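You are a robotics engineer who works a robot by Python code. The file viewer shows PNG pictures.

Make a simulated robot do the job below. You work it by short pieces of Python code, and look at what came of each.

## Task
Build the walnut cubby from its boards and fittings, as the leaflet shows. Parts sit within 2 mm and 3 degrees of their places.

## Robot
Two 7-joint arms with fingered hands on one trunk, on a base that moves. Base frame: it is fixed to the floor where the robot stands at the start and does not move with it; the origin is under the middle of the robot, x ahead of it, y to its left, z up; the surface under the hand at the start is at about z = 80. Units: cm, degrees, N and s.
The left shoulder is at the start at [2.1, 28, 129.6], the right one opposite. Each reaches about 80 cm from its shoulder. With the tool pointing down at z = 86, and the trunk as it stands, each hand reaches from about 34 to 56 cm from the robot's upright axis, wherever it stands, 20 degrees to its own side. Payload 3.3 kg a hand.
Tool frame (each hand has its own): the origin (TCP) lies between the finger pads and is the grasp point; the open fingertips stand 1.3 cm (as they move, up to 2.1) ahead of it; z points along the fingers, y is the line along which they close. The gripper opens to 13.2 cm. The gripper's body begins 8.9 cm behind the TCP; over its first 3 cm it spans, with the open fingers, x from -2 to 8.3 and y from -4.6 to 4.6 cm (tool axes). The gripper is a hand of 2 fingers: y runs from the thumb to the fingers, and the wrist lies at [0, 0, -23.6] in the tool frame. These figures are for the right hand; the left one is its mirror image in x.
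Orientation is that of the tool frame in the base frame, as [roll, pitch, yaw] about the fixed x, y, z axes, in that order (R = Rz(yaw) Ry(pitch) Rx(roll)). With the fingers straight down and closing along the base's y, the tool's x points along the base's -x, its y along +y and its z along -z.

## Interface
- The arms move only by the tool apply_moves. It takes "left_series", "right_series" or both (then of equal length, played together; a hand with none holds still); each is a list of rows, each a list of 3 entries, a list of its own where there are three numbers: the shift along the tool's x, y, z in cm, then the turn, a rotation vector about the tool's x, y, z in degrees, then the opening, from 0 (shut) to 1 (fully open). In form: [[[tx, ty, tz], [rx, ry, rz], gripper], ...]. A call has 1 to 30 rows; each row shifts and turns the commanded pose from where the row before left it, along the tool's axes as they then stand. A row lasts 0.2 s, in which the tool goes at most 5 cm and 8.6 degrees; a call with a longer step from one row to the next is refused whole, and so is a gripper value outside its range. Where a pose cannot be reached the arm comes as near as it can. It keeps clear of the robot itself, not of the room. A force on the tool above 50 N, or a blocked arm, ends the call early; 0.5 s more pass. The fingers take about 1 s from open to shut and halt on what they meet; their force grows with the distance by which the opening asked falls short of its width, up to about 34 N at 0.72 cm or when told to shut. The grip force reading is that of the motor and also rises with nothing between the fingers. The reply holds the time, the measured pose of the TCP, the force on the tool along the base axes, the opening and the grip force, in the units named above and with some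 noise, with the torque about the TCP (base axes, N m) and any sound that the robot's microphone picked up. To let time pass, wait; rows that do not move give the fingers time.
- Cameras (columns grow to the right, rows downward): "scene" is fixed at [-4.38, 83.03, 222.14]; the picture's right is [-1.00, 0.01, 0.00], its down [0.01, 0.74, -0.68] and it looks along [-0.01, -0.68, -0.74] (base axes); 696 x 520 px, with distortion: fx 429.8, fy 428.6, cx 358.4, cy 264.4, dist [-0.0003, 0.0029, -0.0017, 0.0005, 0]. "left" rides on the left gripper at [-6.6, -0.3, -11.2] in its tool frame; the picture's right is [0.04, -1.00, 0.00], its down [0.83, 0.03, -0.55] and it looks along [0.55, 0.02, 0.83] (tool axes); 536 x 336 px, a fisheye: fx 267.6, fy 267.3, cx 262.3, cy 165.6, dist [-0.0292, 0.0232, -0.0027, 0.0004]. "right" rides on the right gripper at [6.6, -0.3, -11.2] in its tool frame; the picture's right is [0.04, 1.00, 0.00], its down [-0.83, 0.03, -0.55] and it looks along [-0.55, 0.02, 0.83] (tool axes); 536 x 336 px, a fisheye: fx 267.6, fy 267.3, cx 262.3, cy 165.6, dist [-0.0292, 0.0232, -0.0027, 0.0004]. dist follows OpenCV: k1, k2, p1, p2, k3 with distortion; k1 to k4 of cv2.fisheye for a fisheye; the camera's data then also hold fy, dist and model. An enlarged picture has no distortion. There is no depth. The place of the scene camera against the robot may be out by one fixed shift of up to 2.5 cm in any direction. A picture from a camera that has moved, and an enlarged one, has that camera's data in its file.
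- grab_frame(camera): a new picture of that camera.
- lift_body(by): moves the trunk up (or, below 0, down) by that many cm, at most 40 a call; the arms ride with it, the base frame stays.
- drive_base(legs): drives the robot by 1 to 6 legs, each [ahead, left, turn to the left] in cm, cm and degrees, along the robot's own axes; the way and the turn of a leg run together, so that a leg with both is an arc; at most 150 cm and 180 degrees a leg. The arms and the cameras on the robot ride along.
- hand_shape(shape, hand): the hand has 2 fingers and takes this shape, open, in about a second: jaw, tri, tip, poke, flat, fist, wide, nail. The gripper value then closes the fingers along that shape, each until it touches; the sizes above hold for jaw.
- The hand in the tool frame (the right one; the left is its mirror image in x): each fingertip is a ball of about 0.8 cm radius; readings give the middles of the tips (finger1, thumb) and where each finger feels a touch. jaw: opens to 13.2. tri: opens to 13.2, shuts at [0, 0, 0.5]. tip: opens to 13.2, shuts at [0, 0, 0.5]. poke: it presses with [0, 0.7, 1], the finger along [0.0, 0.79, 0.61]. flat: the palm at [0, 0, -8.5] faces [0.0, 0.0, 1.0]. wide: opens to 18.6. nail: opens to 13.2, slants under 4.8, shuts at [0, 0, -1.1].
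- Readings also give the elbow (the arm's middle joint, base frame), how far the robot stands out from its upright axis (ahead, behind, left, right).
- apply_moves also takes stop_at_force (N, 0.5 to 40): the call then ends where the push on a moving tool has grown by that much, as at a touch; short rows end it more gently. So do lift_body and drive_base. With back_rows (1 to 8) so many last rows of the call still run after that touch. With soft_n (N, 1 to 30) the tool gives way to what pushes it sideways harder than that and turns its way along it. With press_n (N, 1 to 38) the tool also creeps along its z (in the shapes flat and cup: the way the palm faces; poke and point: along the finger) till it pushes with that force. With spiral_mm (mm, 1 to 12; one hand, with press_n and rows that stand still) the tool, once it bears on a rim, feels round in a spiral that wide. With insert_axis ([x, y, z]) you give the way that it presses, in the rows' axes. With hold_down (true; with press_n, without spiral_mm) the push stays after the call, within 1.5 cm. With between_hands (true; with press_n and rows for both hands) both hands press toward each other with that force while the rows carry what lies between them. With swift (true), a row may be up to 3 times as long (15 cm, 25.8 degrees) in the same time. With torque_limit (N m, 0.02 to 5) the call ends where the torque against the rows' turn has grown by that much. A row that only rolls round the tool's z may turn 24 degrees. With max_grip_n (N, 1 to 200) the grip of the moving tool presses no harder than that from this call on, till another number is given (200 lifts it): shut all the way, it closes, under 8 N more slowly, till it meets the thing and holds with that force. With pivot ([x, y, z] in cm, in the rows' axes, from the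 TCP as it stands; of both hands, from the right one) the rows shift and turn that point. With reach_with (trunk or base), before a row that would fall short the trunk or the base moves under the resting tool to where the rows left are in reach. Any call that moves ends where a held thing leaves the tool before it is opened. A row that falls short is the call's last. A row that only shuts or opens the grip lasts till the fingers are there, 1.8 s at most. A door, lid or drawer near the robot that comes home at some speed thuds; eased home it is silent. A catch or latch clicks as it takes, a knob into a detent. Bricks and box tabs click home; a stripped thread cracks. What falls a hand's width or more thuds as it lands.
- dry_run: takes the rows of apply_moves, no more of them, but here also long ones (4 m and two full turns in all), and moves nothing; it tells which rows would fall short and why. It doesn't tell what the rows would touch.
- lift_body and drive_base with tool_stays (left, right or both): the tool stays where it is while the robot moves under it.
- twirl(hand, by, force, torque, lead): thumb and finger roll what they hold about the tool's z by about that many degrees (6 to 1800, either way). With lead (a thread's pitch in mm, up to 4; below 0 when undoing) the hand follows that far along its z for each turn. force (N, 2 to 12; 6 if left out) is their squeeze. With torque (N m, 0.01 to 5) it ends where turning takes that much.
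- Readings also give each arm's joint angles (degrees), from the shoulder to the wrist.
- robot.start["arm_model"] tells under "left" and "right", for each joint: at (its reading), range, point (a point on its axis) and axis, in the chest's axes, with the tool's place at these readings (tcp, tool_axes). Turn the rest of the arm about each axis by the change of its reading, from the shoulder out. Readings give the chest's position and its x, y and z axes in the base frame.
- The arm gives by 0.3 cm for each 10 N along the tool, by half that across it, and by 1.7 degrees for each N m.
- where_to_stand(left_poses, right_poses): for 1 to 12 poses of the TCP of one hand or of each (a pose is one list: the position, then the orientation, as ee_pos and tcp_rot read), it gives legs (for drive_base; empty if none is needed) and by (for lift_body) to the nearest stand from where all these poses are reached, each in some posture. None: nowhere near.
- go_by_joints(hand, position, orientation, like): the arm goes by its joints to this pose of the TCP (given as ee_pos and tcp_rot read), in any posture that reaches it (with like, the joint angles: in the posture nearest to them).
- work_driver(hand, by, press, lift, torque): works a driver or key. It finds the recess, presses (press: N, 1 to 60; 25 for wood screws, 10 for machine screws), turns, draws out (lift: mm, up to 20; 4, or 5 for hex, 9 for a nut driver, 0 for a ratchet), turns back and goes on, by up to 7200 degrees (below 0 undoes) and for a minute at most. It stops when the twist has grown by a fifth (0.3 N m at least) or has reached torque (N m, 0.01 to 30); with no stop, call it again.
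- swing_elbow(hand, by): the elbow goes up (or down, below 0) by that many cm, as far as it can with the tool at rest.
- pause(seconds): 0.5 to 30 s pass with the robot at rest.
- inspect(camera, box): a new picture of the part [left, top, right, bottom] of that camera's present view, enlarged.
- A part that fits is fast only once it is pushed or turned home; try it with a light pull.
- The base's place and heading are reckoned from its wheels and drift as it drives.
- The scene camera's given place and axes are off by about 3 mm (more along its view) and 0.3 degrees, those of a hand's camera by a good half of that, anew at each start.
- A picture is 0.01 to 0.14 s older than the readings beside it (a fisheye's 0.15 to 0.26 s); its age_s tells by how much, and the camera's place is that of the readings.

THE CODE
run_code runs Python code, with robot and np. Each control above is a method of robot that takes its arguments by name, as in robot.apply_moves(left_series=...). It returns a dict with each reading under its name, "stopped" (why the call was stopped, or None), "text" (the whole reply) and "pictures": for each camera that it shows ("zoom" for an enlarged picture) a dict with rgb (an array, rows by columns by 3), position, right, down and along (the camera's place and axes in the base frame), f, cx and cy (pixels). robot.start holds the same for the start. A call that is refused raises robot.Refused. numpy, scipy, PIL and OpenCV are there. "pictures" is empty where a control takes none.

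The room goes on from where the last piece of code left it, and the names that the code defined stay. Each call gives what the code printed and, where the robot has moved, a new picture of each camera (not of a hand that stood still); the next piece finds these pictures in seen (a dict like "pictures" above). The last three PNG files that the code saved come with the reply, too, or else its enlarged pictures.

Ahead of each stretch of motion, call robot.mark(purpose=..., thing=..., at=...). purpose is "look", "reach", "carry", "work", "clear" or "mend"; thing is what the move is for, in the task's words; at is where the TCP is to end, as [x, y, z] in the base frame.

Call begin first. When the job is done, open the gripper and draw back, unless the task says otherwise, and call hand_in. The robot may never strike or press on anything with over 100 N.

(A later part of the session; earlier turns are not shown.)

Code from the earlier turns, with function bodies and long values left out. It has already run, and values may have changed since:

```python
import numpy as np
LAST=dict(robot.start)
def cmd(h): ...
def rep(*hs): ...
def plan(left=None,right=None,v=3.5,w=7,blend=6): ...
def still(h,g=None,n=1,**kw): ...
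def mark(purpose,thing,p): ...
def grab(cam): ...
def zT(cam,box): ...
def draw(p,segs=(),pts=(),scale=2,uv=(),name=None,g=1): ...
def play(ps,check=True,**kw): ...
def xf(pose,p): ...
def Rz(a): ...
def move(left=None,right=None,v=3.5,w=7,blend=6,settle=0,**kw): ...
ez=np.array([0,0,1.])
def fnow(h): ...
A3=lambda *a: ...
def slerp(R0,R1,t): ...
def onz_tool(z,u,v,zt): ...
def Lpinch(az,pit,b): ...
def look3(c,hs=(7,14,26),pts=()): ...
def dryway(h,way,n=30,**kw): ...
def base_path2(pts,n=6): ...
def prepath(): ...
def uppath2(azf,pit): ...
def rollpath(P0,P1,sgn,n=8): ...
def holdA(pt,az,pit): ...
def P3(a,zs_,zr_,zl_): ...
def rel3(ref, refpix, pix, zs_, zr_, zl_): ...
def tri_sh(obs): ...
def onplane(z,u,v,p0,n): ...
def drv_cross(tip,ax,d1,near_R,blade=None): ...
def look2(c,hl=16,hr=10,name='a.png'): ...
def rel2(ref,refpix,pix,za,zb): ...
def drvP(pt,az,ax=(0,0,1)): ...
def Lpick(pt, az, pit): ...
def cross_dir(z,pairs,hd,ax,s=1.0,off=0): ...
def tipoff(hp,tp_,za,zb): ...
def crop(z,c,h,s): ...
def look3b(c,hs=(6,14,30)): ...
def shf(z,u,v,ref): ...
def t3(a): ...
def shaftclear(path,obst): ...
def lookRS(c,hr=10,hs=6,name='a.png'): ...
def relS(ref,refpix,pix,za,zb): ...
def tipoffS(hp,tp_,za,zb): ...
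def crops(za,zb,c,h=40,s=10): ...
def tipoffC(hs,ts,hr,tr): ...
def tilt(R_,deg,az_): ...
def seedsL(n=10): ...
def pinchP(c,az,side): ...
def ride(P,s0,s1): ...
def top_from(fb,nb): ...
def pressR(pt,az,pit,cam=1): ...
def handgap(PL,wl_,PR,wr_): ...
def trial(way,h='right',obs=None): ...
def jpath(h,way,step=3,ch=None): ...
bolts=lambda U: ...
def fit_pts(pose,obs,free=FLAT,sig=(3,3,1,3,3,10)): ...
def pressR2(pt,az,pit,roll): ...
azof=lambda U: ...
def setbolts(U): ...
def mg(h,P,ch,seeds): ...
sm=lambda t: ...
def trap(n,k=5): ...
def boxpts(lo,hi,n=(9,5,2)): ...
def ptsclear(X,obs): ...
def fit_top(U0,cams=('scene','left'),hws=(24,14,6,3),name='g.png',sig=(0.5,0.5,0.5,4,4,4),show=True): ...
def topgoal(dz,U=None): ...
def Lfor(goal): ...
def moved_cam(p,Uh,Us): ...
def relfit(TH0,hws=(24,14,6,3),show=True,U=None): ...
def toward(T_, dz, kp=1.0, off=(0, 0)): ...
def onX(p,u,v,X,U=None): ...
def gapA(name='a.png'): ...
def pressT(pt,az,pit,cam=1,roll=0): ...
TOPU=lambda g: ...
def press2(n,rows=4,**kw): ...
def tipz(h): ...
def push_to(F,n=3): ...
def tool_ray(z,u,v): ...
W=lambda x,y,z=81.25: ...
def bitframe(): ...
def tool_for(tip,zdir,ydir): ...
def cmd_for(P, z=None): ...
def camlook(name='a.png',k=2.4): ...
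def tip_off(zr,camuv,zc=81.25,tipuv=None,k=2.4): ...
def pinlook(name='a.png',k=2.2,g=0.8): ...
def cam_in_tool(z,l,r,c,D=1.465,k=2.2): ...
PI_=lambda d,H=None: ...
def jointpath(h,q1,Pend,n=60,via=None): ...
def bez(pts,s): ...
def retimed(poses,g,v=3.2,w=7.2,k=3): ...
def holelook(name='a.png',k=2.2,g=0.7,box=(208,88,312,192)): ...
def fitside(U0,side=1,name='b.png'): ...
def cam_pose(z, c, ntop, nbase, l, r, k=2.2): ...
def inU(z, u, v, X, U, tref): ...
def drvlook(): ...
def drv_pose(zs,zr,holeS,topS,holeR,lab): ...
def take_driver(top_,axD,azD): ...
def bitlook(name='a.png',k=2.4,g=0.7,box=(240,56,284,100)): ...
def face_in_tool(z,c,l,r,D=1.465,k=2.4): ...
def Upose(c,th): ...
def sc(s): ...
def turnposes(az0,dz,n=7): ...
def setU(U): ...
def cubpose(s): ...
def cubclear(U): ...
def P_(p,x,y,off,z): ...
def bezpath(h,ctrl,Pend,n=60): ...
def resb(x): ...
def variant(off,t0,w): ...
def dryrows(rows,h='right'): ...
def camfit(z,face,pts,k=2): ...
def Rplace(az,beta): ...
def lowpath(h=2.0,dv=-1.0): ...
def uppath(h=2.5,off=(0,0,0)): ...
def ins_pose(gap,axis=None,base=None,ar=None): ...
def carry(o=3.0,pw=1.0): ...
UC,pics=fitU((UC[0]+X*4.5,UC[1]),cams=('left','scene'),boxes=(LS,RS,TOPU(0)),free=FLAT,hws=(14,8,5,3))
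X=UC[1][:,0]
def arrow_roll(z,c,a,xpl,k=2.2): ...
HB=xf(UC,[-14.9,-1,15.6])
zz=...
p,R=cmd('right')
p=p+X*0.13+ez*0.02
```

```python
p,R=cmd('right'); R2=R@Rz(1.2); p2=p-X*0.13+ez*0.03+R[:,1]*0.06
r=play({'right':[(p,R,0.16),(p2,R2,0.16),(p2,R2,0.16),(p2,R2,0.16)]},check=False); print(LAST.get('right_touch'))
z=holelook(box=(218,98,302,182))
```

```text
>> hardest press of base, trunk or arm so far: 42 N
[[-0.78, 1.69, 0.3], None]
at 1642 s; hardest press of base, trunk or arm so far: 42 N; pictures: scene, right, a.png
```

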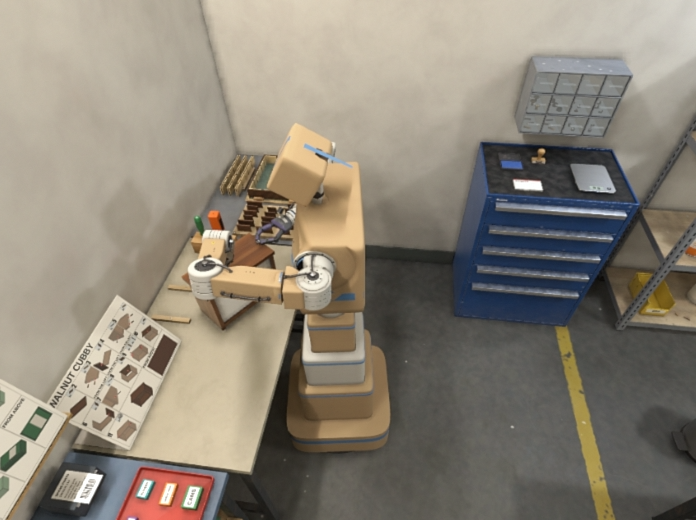

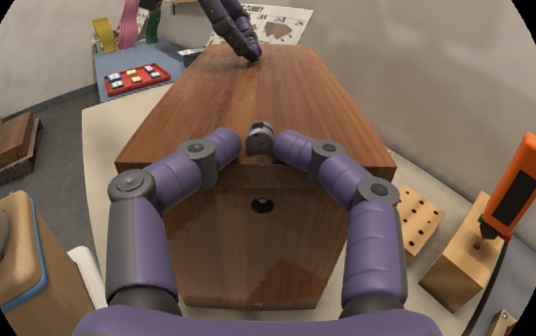

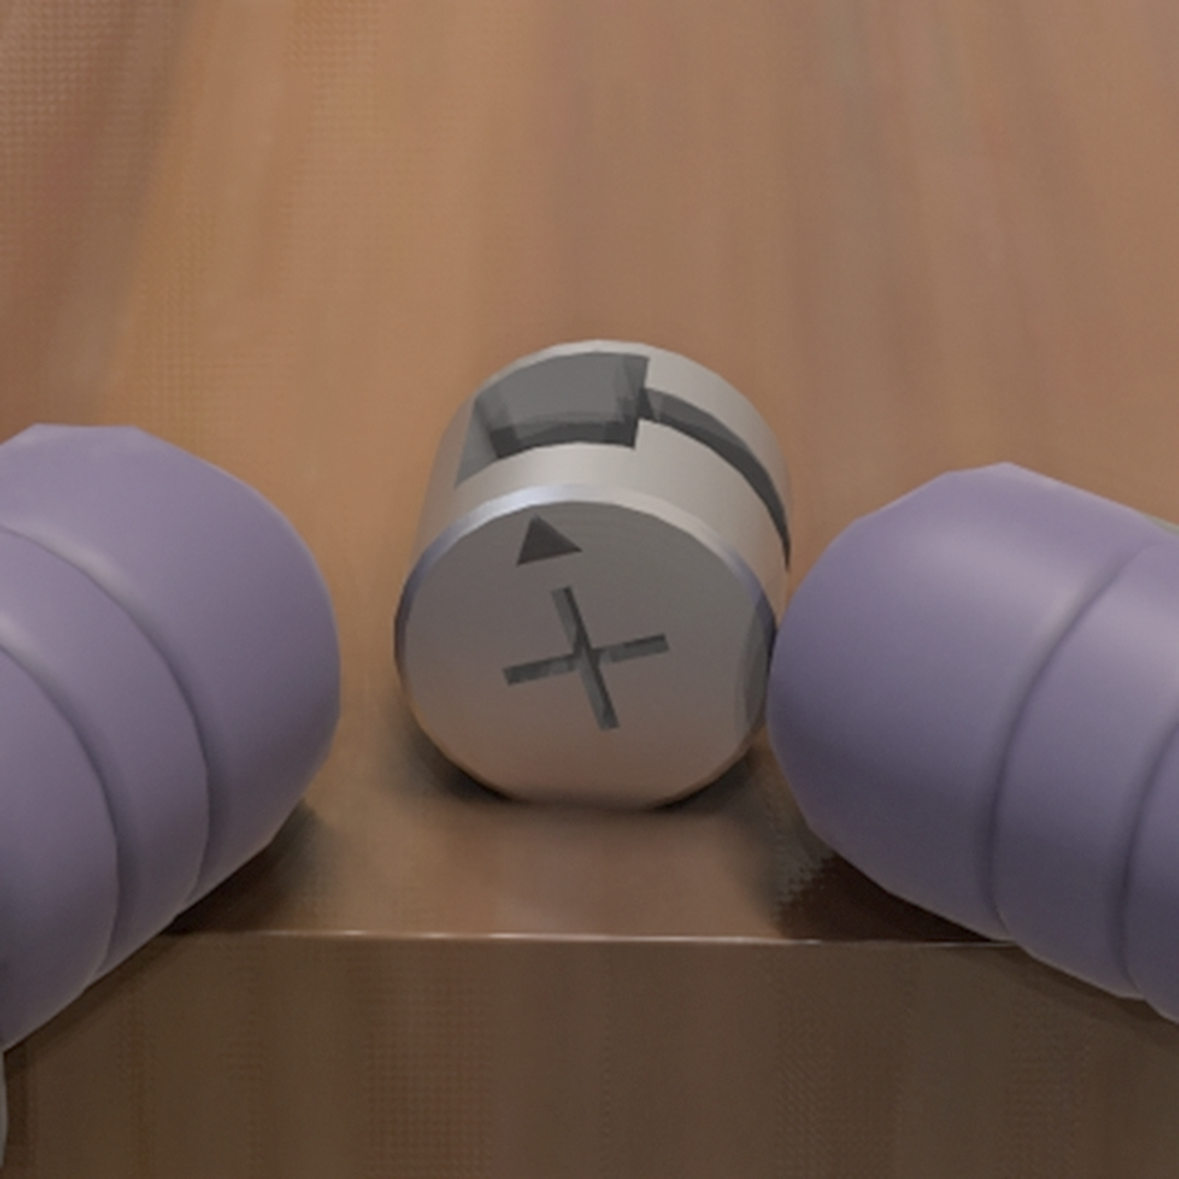

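```python
p,R=cmd('right'); p2=p+ez*0.05; R2=R@Rz(-0.5)
r=play({'right':[(p2,R2,0.16)]*3},check=False); print(LAST['right_fingertips'],LAST.get('right_touch'))
zz=zT('right',[240,122,282,164]); draw(zz,scale=2.4,name='a.png',g=0.7)
```

```text
>> hardest press of base, trunk or arm so far: 42 N
[[0.02, 1.68, 0.49], [0.01, -1.75, 0.39]] None
at 1643 s; hardest press of base, trunk or arm so far: 42 N; pictures: scene, a.png
```

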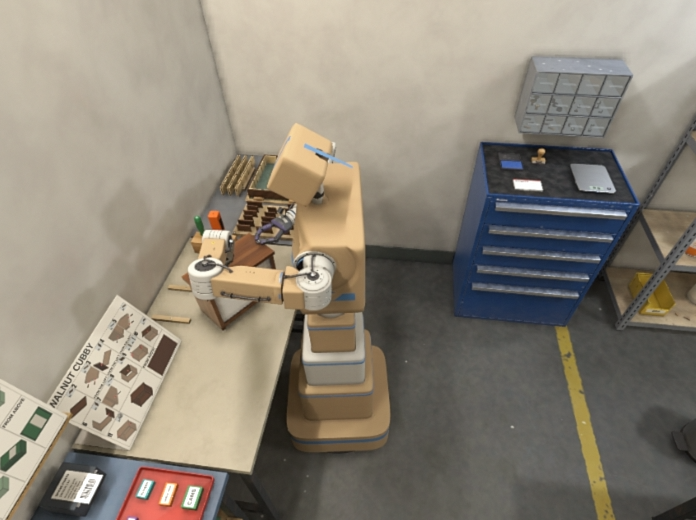

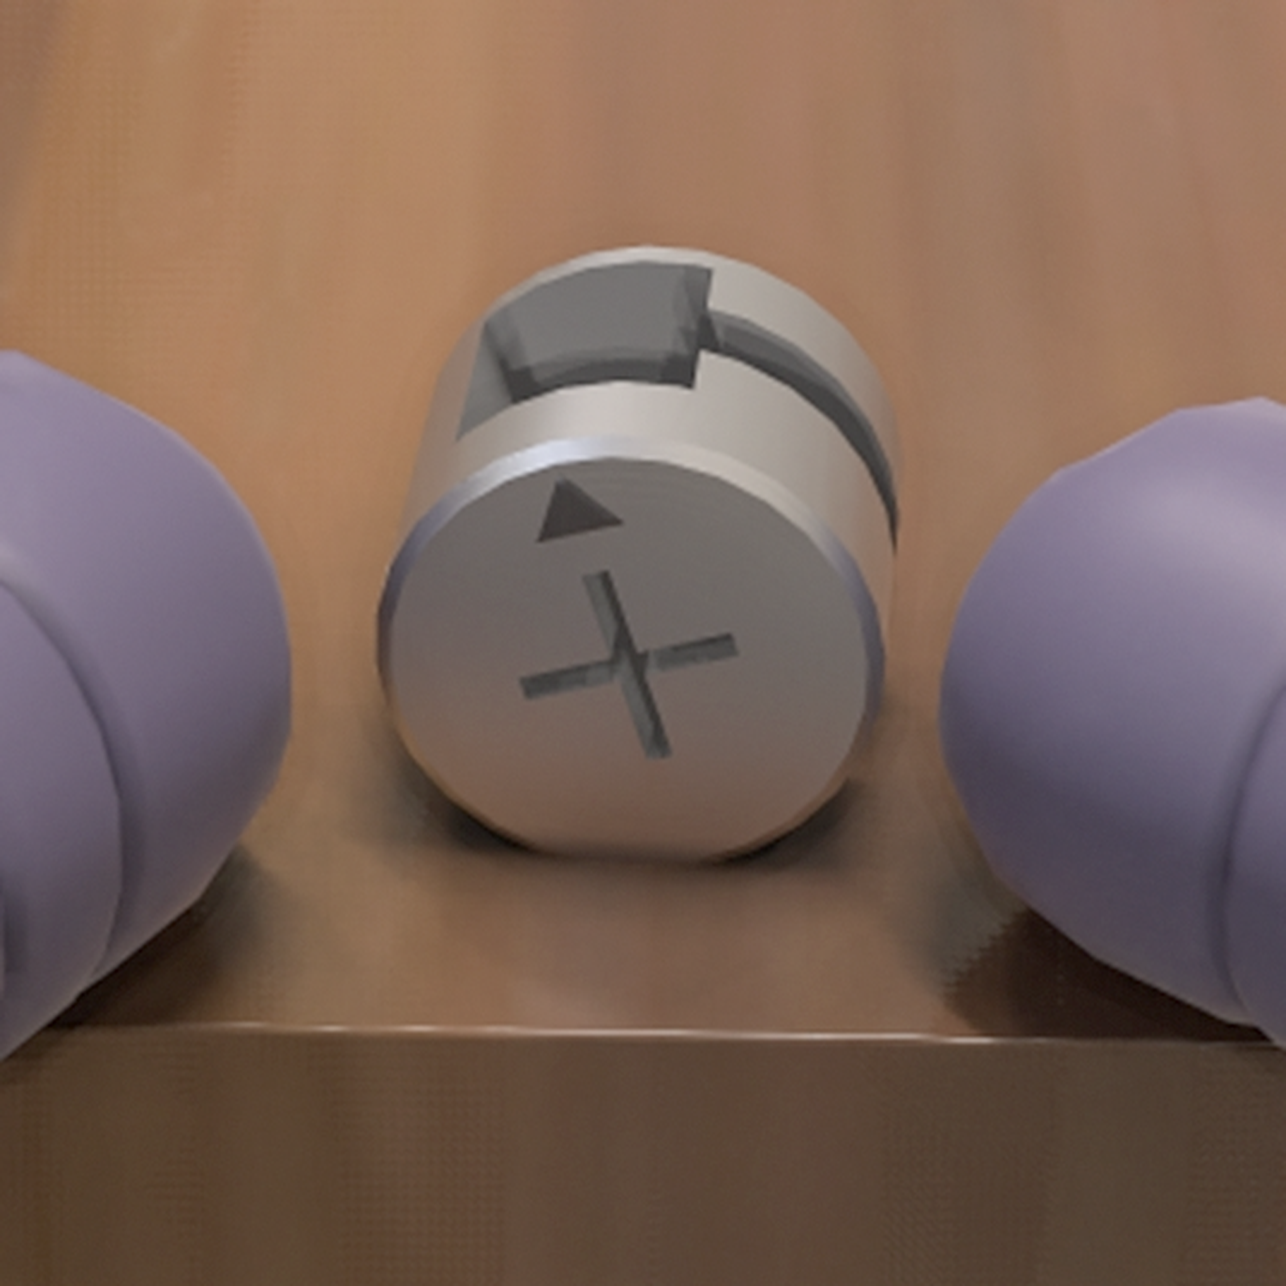

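```python
ct=cam_in_tool(zz,(377,640),(885,655),(628,666),k=2.4); CF,CAX=cam_pose(zz,(628,666),(633,436),(660,245),(521,689),(736,643),k=2.4); print(ct)
# axis yaw from the mouth's edge and the silhouette
v1=onz_tool(zz,899/2.4,470/2.4,0.65+1.08)-onz_tool(zz,885/2.4,655/2.4,0.65+0.05); print(v1,np.degrees(np.arctan2(v1[1],v1[2])))
```

```text
face [-0.15 -0.1   0.78] rim [ 0.71 -0.01  0.05] axis [0.12 0.07 1.  ]
[-0.14 -0.1   0.77]
[0.07 0.08 1.03] 4.438179343964456
at 1643 s; hardest press of base, trunk or arm so far: 42 N; pictures: none, as the robot has not moved
```

```python
p,R=cmd('right'); piv=p+R@A3(-0.14,-0.1,0.77); R2=Rz(-4.2)@R; p2=piv-R2@A3(-0.13,-0.02,0.63)
r=play({'right':[(p2,R2,0.16)]*3},check=False); print(LAST['right_fingertips'],LAST.get('right_touch'))
zz=zT('right',[240,122,282,164]); draw(zz,scale=2.4,name='b.png',g=0.7)
r=still('right',0,3,max_grip_n=4); rep('right'); print(LAST['right_fingertips'],LAST.get('right_touch'))
z=holelook(box=(218,98,302,182))
```

```text
>> hardest press of base, trunk or arm so far: 42 N
[[-0.07, 1.88, 0.66], [-0.06, -1.85, 0.46]] None
>> hardest press of base, trunk or arm so far: 42 N
R p [ 40.85 -35.61 102.39] z [0.635, 0.77, -0.061] y [0.771, -0.637, -0.013] | lag [0.04 0.08 0.02] [-0.4  0.4 -0.2] | F [-0.2  0.2  0.4] M [ 0.02  0.02 -0.03] open 0.97 grip 3.1 q [-11  72 -69 121  45  22 125]
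t 1645.3 stand [  9.68 -17.07   8.98 132.94] stopped None
[[-0.02, 1.39, 0.45], [0.01, -1.26, 0.52]] [[-0.08, 0.76, 0.58], [-0.09, -0.65, 0.56]]
at 1645 s; hardest press of base, trunk or arm so far: 42 N; pictures: scene, right, b.png, a.png
```

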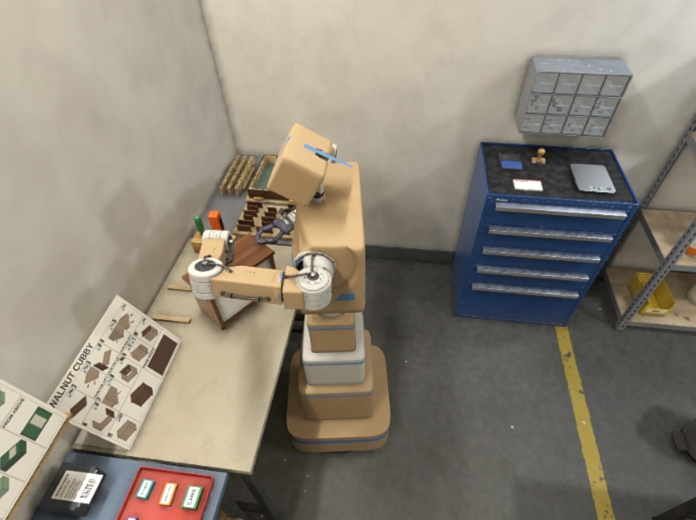

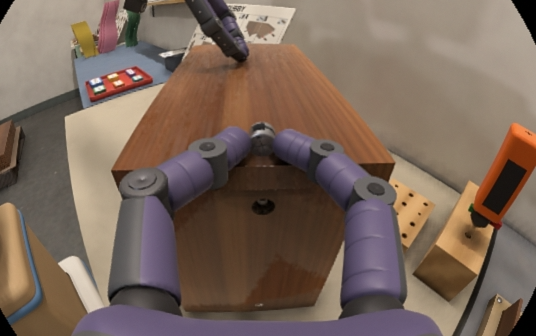

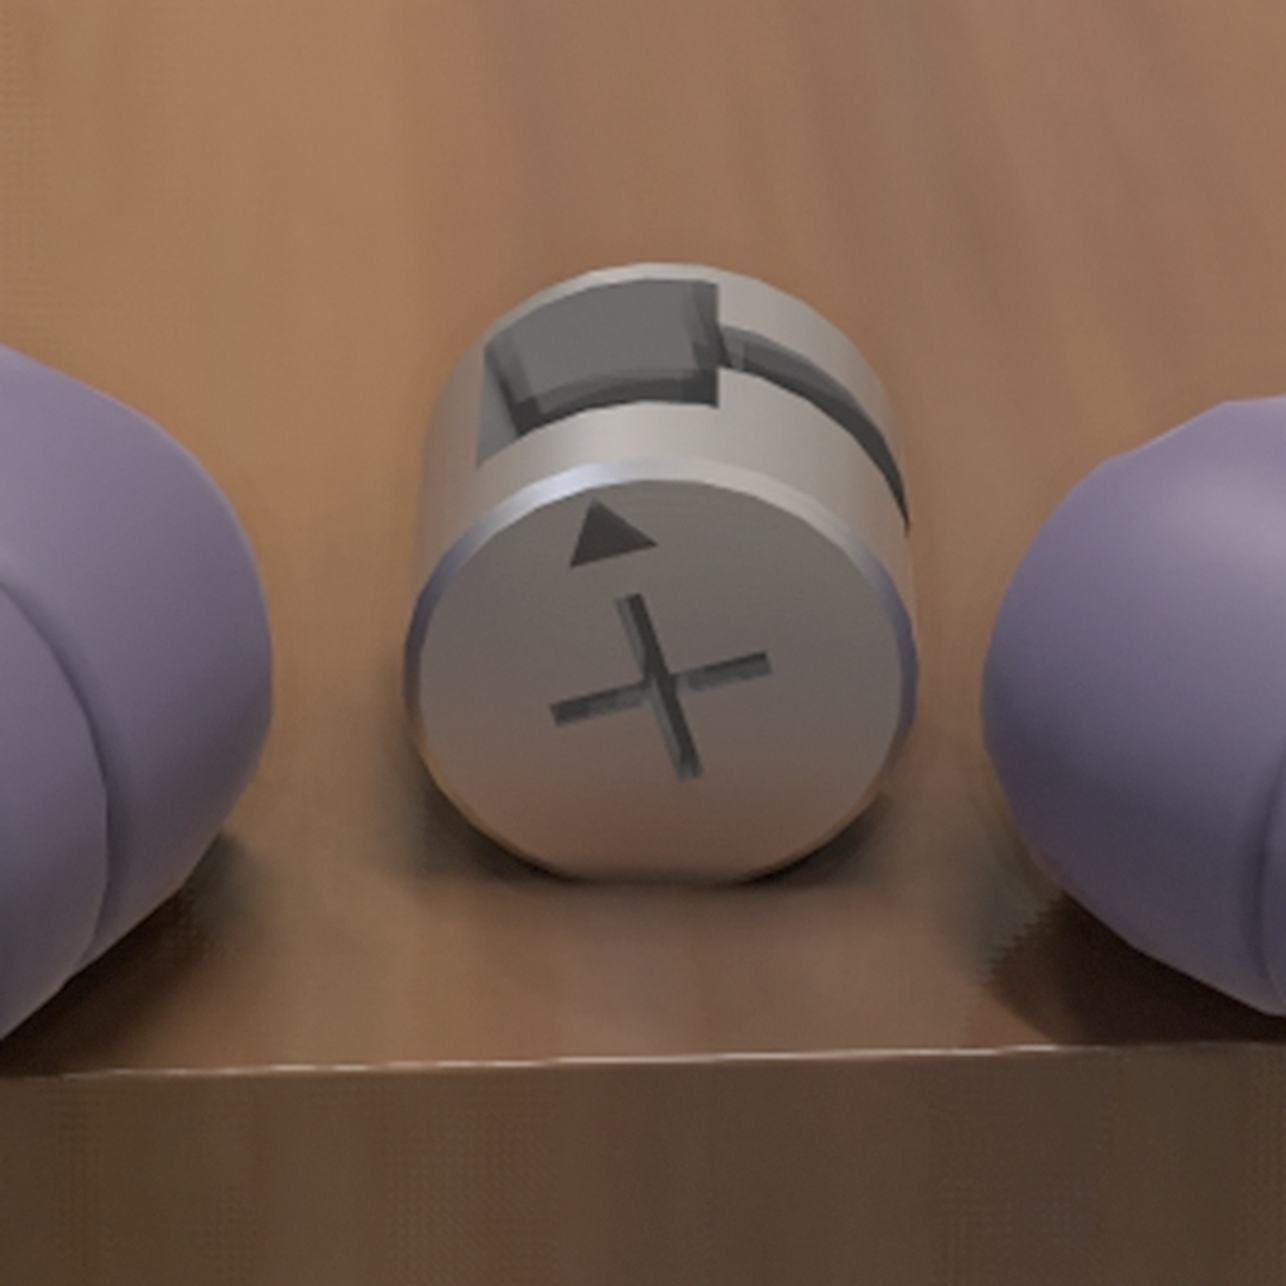

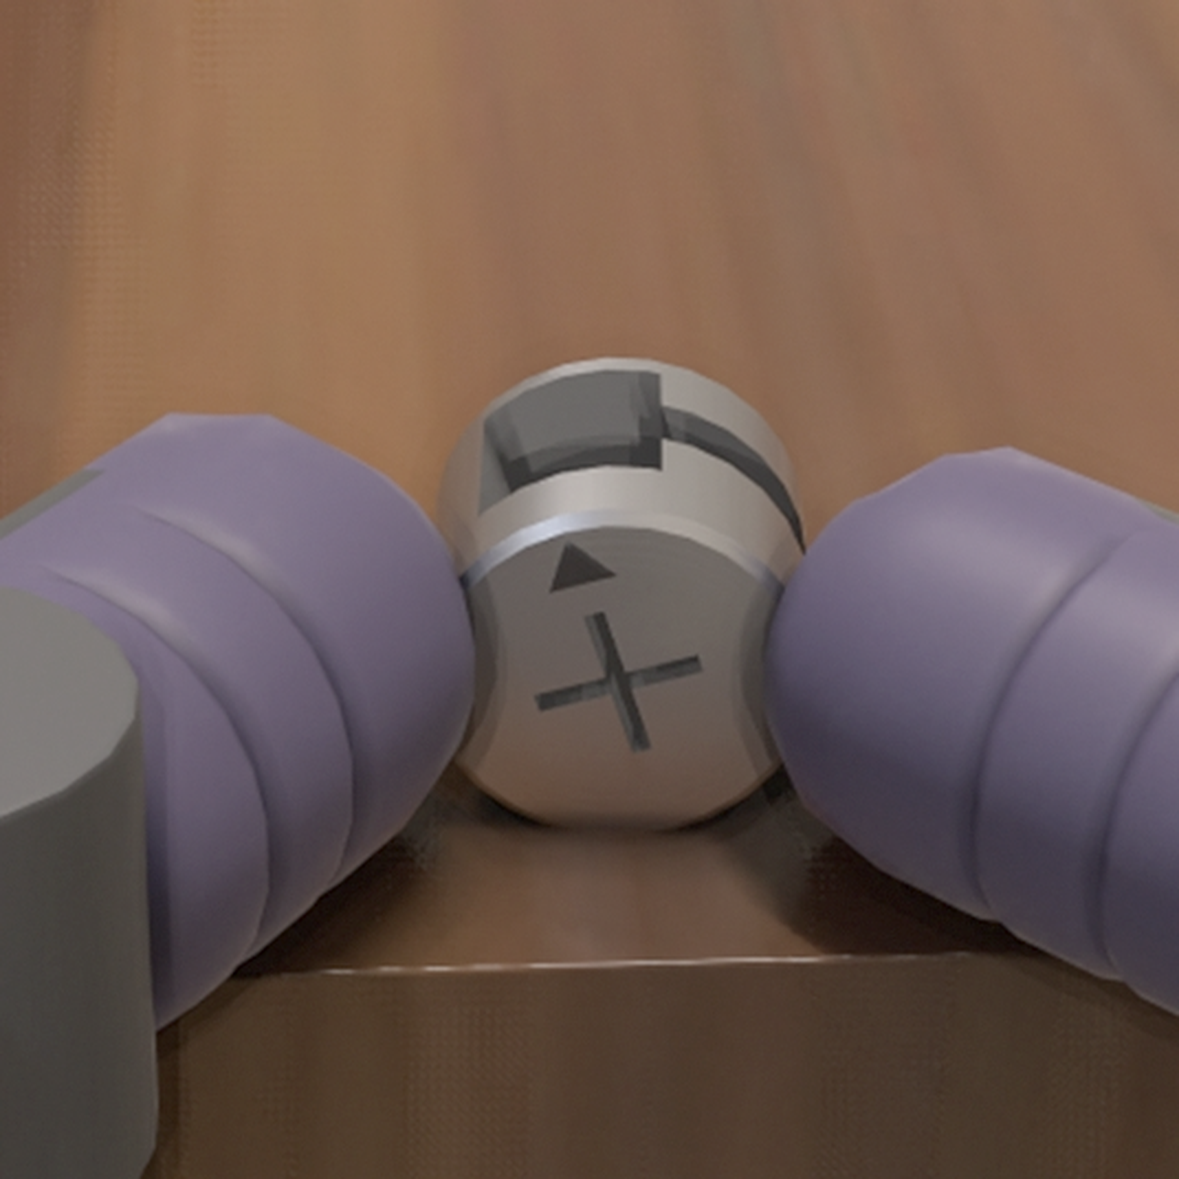

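```python
CF,CAX=cam_pose(z,(617,683),(618,508),(622,357),(536,704),(700,662)); print(cam_in_tool(zz,(403,672),(918,680),(661,687),k=2.4))
p,R=cmd('right'); mark('carry','cam lock',HB)
r=play({'right':[(p+ez*d,R,0) for d in(0.25,0.5,0.5,0.5)]},check=False); rep('right'); print(LAST['right_fingertips'],LAST.get('right_touch'))
z=holelook(box=(218,98,302,182))
```

```text
face [-0.1  -0.01  0.51] rim [ 0.7  -0.02  0.05] axis [0.12 0.01 1.  ]
[-0.09 -0.01  0.56]
>> hardest press of base, trunk or arm so far: 42 N
R p [ 40.86 -35.66 103.02] z [0.636, 0.769, -0.061] y [0.77, -0.638, -0.013] | lag [0.04 0.03 0.15] [-0.4  0.4 -0.3] | F [ 0.1 -0.9 -0.1] M [-0.02 -0.01  0.01] open 0.88 grip 3.0 q [-11  73 -69 122  45  22 125]
t 1646.5 stand [  9.68 -17.07   8.98 132.94] stopped None
[[-0.02, 1.39, 0.45], [0.06, -1.19, 0.46]] [[-0.07, 0.86, 0.58], [-0.12, -0.64, 0.65]]
at 1647 s; hardest press of base, trunk or arm so far: 42 N; pictures: scene, right, a.png
```

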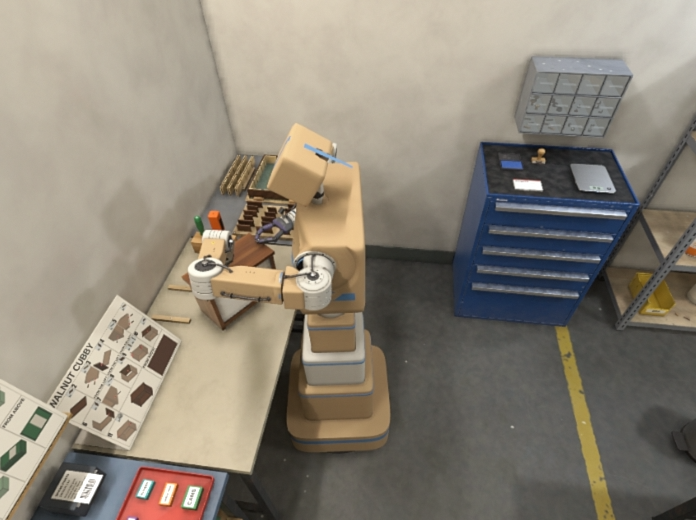

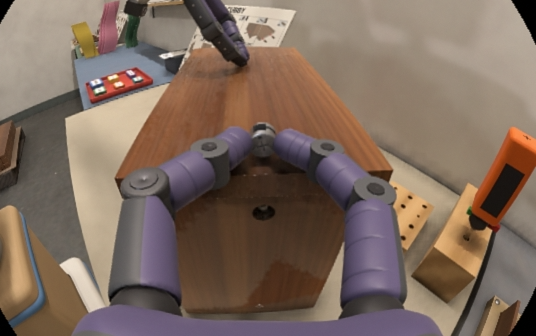

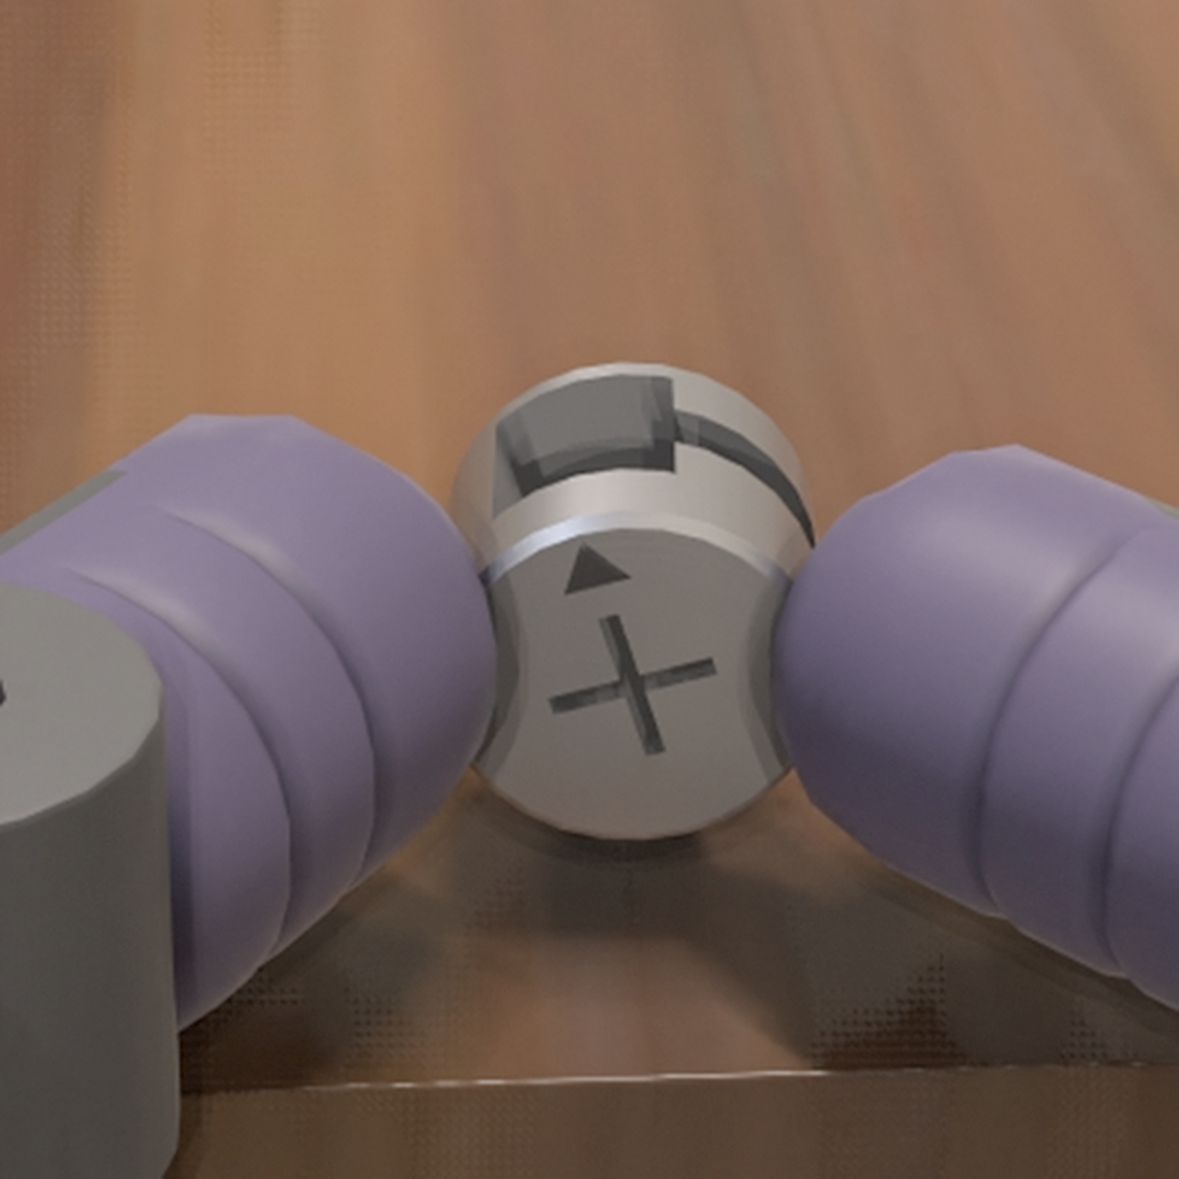

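```python
rep(); print(UC, X, HB)
z=holelook('a.png',box=(218,98,302,182))
p=grab('right'); from PIL import Image; Image.fromarray(p['rgb']).resize((1072,672),Image.LANCZOS).save('b.png')
p=grab('scene'); Image.fromarray(p['rgb']).resize((1392,1040),Image.LANCZOS).save('c.png')
```

```text
L p [ 51.54 -18.42 103.12] z [0.394, -0.356, -0.847] y [-0.681, -0.733, -0.009] | lag [-0.09 -0.11  0.07] [ 0.1  0.1 -0.1] | F [-2.4  3.  22.7] M [ 0.07 -0.09  0.  ] open 0.22 grip 0.0 q [  93   -2 -103   91  -52  -18   38]
R p [ 40.86 -35.66 103.02] z [0.636, 0.769, -0.061] y [0.77, -0.638, -0.013] | lag [0.04 0.03 0.15] [-0.4  0.4 -0.3] | F [ 0.1 -0.9 -0.1] M [-0.02 -0.01  0.01] open 0.88 grip 3.0 q [-11  73 -69 122  45  22 125]
t 1646.5 stand [  9.68 -17.07   8.98 132.94] stopped None
(array([ 49.45, -22.24,  82.05]), array([[ 0.57, -0.82,  0.  ],
       [ 0.82,  0.57,  0.  ],
       [ 0.  ,  0.  ,  1.  ]])) [0.57 0.82 0.  ] [ 41.71 -35.01  97.65]
at 1647 s; hardest press of base, trunk or arm so far: 42 N; pictures: a.png, b.png, c.png
```

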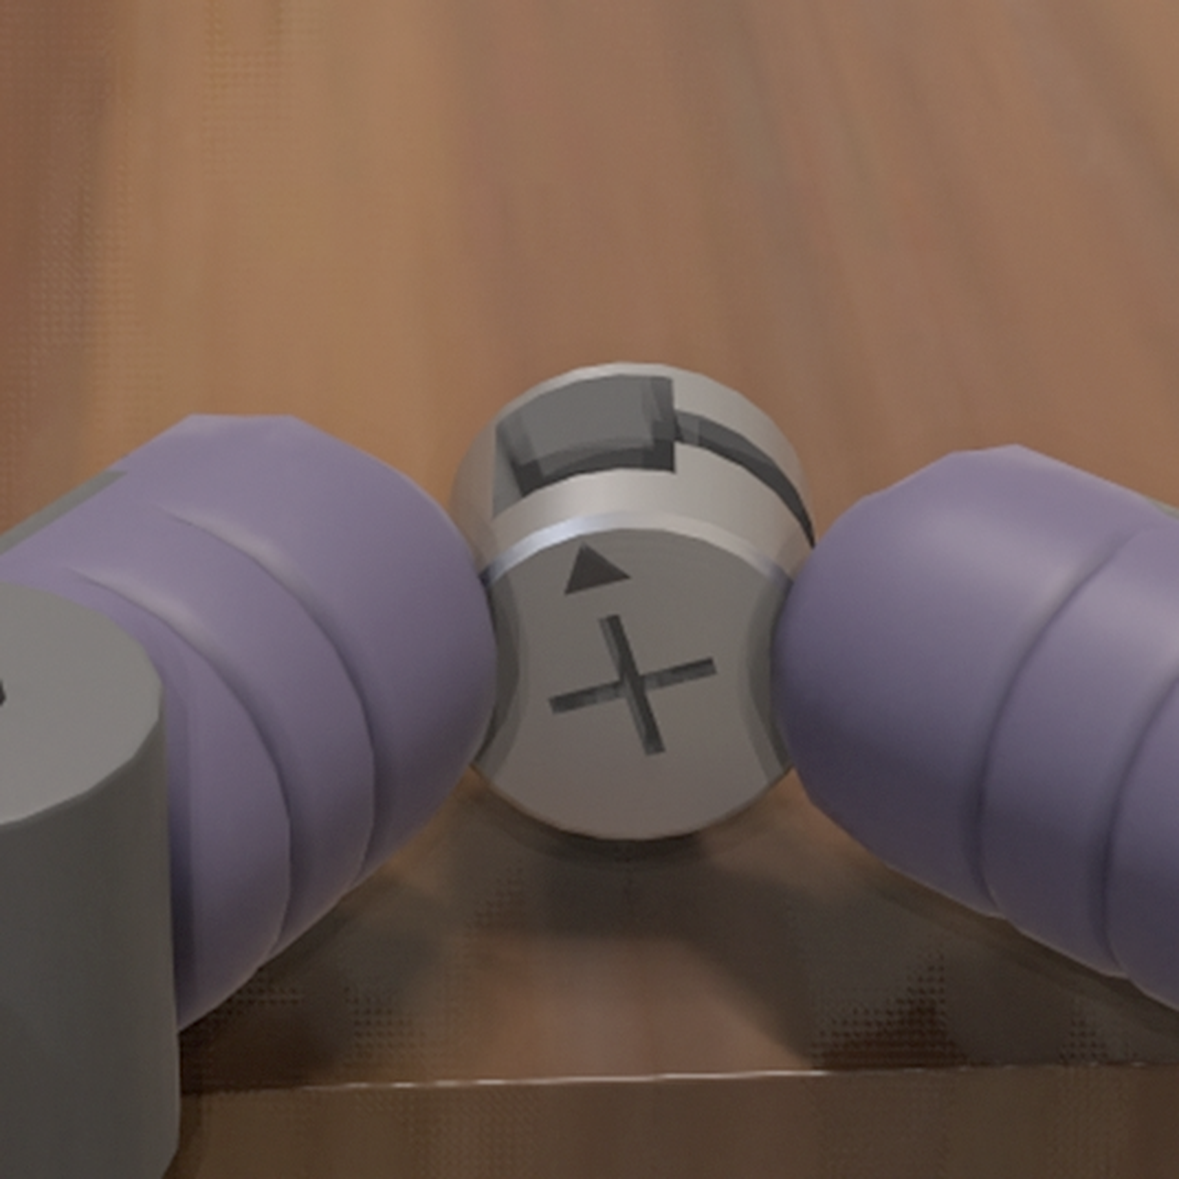

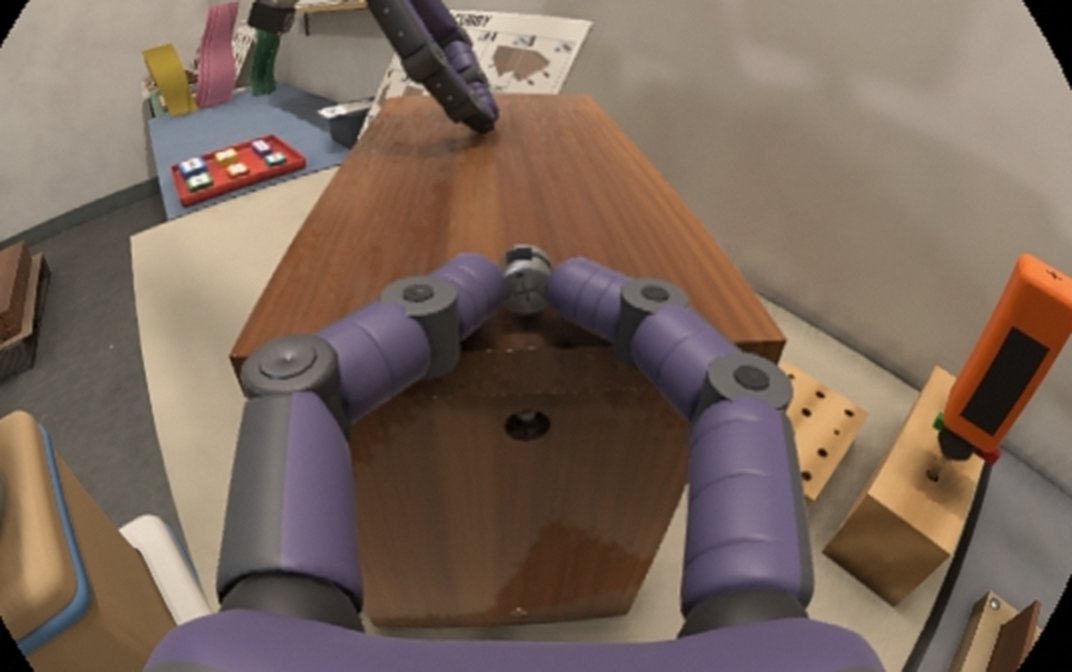

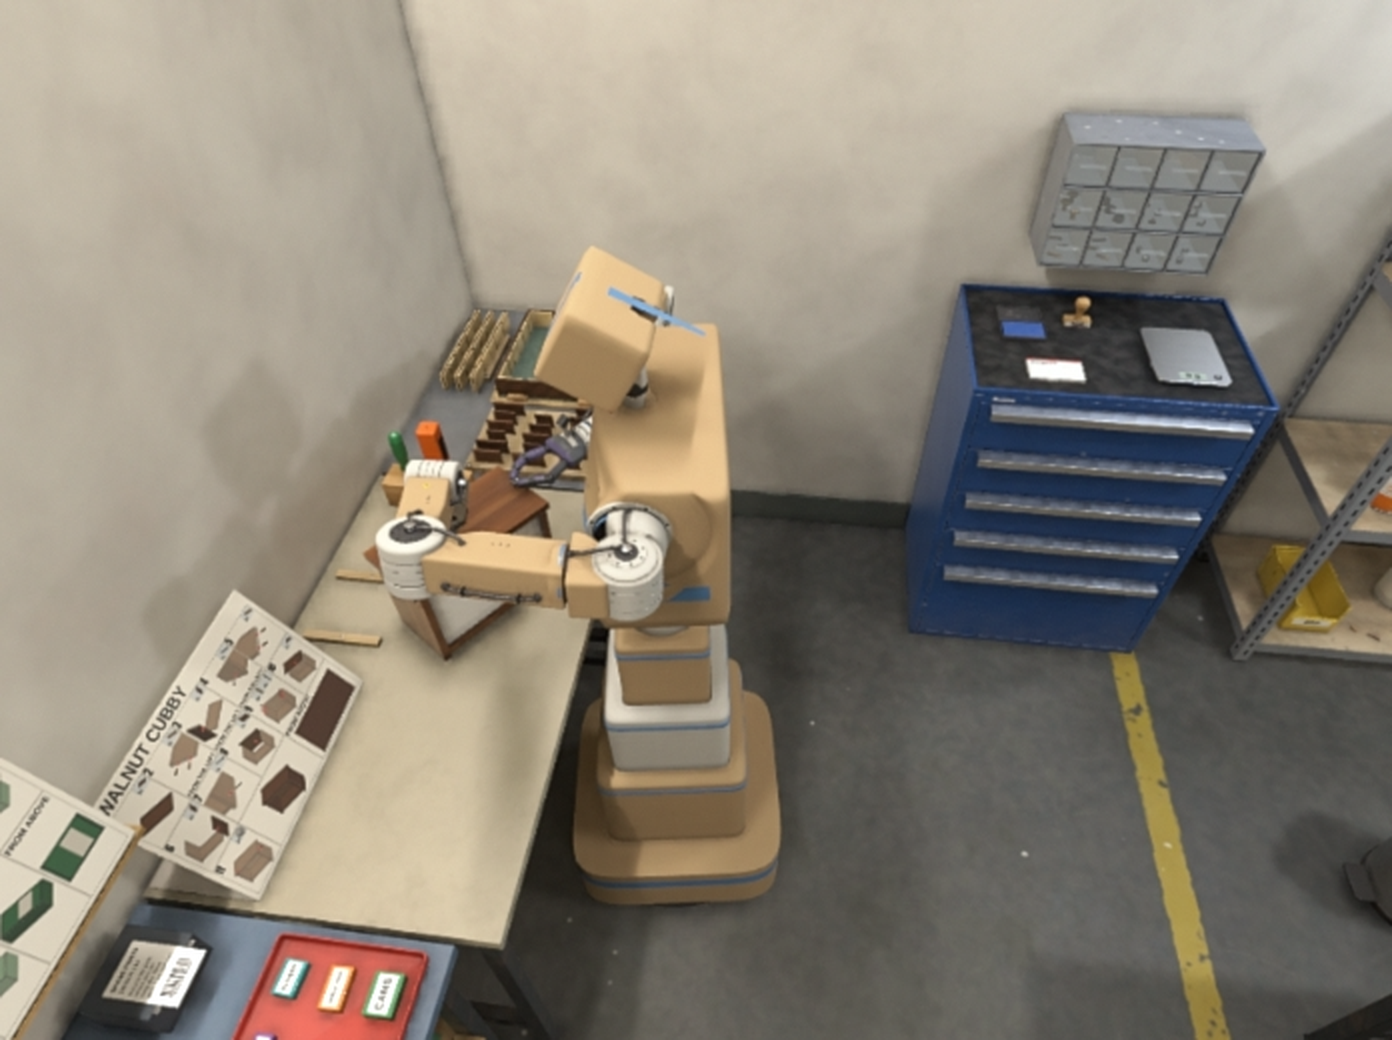

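```python
k=2.2
def tt(u,v,zt): return onz_tool(z,u/k,v/k,zt)
a=tt(610,617,0.53)-tt(657,752,0.53); b=tt(714,665,0.53)-tt(551,707,0.53); c=tt(584,544,0.53)-tt(632,686,0.53)
print('arm',np.degrees(np.arctan2(a[1],a[0])),np.degrees(np.arctan2(b[1],b[0]))-90,np.degrees(np.arctan2(c[1],c[0])),np.linalg.norm(a),np.linalg.norm(b))
print('face c',tt(632,686,0.53),'rim top',tt(628,511,0.58),'bottom',tt(634,839,0.53),'base top',tt(628,362,1.6))
CAX1=A3(0.06,0.0,1); CAX1/=np.linalg.norm(CAX1); CB1=A3(-0.03,0.05,1.66); AR1=-19
def toU(p): return UC[1].T@(p-UC[0])
P0=cmd('right'); print('cam base now',toU(xf(P0,CB1)))
zh=zT('right',[244,193,284,233]); draw(zh,scale=1.6,name='a.png',g=0.6)
HBm=xf(UC,[-14.9,-0.87,15.47]); HB=HBm
PI=ins_pose(1.9,axis=CAX1,base=CB1,ar=AR1); print(PI,toU(PI[0]))
Pa=P0[0]-X*2.9
way=[(Pa,slerp(P0[1],PI[1],0.1)),(PI[0],PI[1])]
ps=plan(right=way,v=1.6,w=6,blend=1.0)['right']; print(len(ps))
for p_,R_,g_ in ps: print(toU(xf((p_,R_),CB1)).round(2), toU(xf((p_,R_),A3(0,-1.5,1.45))).round(2),toU(xf((p_,R_),A3(0,1.5,1.45))).round(2))
PE=ins_pose(-0.3,axis=CAX1,base=CB1,ar=AR1)
print(dryway('right',way+[PE],v=1.6,w=6,blend=1.0))
```

```text
arm -19.14047370258669 -18.529490864899884 -18.660772580292814 0.6048592260812042 0.6348427860855852
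face c [-0.12  0.05  0.53] rim top [0.58 0.01 0.58] bottom [-0.79  0.08  0.53] base top [0.71 0.01 1.6 ]
cam base now [-14.32  -0.82  20.7 ]
(array([ 39.56, -37.84,  97.66]), array([[ 0.3 ,  0.77,  0.56],
       [-0.14, -0.54,  0.83],
       [ 0.94, -0.33, -0.06]])) [-18.46  -0.86  15.61]
7
[-14.83  -0.82  20.7 ] [-14.93   0.74  20.77] [-15.15  -2.25  20.71]
[-15.92  -0.81  20.7 ] [-16.02   0.74  20.78] [-16.22  -2.25  20.69]
[-17.18  -0.81  20.15] [-17.29   0.74  20.31] [-17.47  -2.25  20.09]
[-17.05  -0.83  18.6 ] [-17.2    0.7   18.89] [-17.32  -2.26  18.41]
[-16.93  -0.85  17.06] [-17.1    0.65  17.47] [-17.16  -2.26  16.75]
[-16.84  -0.86  15.98] [-17.04   0.6   16.48] [-17.06  -2.26  15.58]
[-16.8   -0.87  15.47] [-17.01   0.58  16.02] [-17.01  -2.25  15.04]
(9, 'every row is in reach')
at 1647 s; hardest press of base, trunk or arm so far: 42 N; pictures: scene, a.png
```

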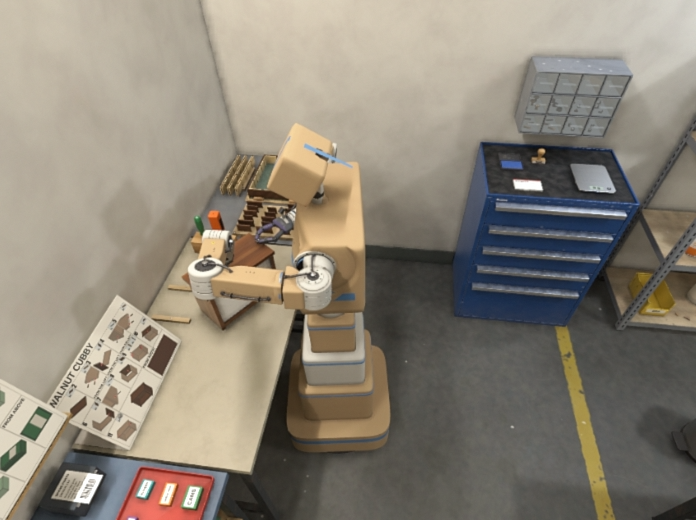

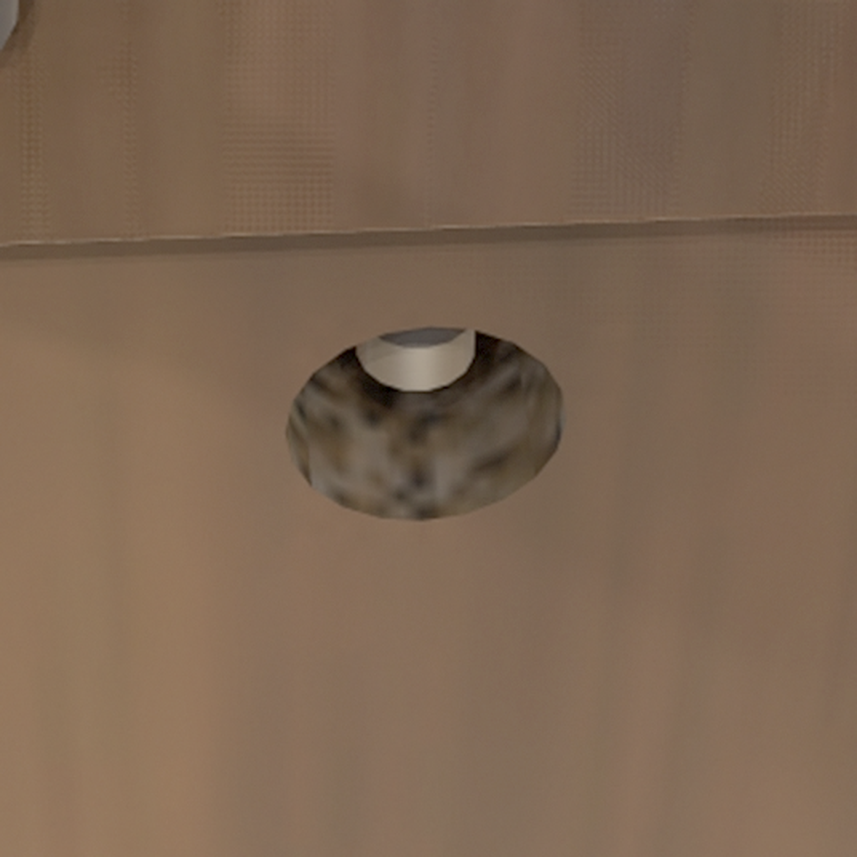

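```python
print([onX(zh,u/1.6,v/1.6,-14.9).round(2) for u,v in [(286,430),(565,415),(428,327),(420,520)]])
mark('carry','cam for side B',PI[0])
r=move(right=way,v=1.6,w=6,blend=1.0,settle=2); rep()
z=holelook('a.png',box=(218,88,302,172))
```

```text
[array([-14.9 ,  -0.23,  15.46]), array([-14.9 ,  -1.73,  15.49]), array([-14.9 ,  -0.97,  16.2 ]), array([-14.9 ,  -0.97,  14.69])]
>> hardest press of base, trunk or arm so far: 42 N
L p [ 51.6  -18.37 103.13] z [0.397, -0.356, -0.846] y [-0.678, -0.735, -0.009] | lag [-0.02 -0.05  0.08] [-0.   0.   0.1] | F [-2.1  2.9 21.7] M [ 0.08 -0.07  0.02] open 0.41 grip 0.1 q [  93   -2 -103   91  -52  -18   38]
R p [ 39.73 -37.82  97.7 ] z [0.558, 0.827, -0.062] y [0.771, -0.545, -0.33] | lag [0.18 0.02 0.04] [-0.1  0.4 -0.1] | F [ 0.8  0.6 -0.4] M [ 0.02  0.01 -0.01] open 0.87 grip 4.1 q [-12  68 -68 106  42  34 150]
t 1648.4 stand [  9.68 -17.07   8.98 132.94] stopped None
at 1648 s; hardest press of base, trunk or arm so far: 42 N; pictures: scene, right, a.png
```

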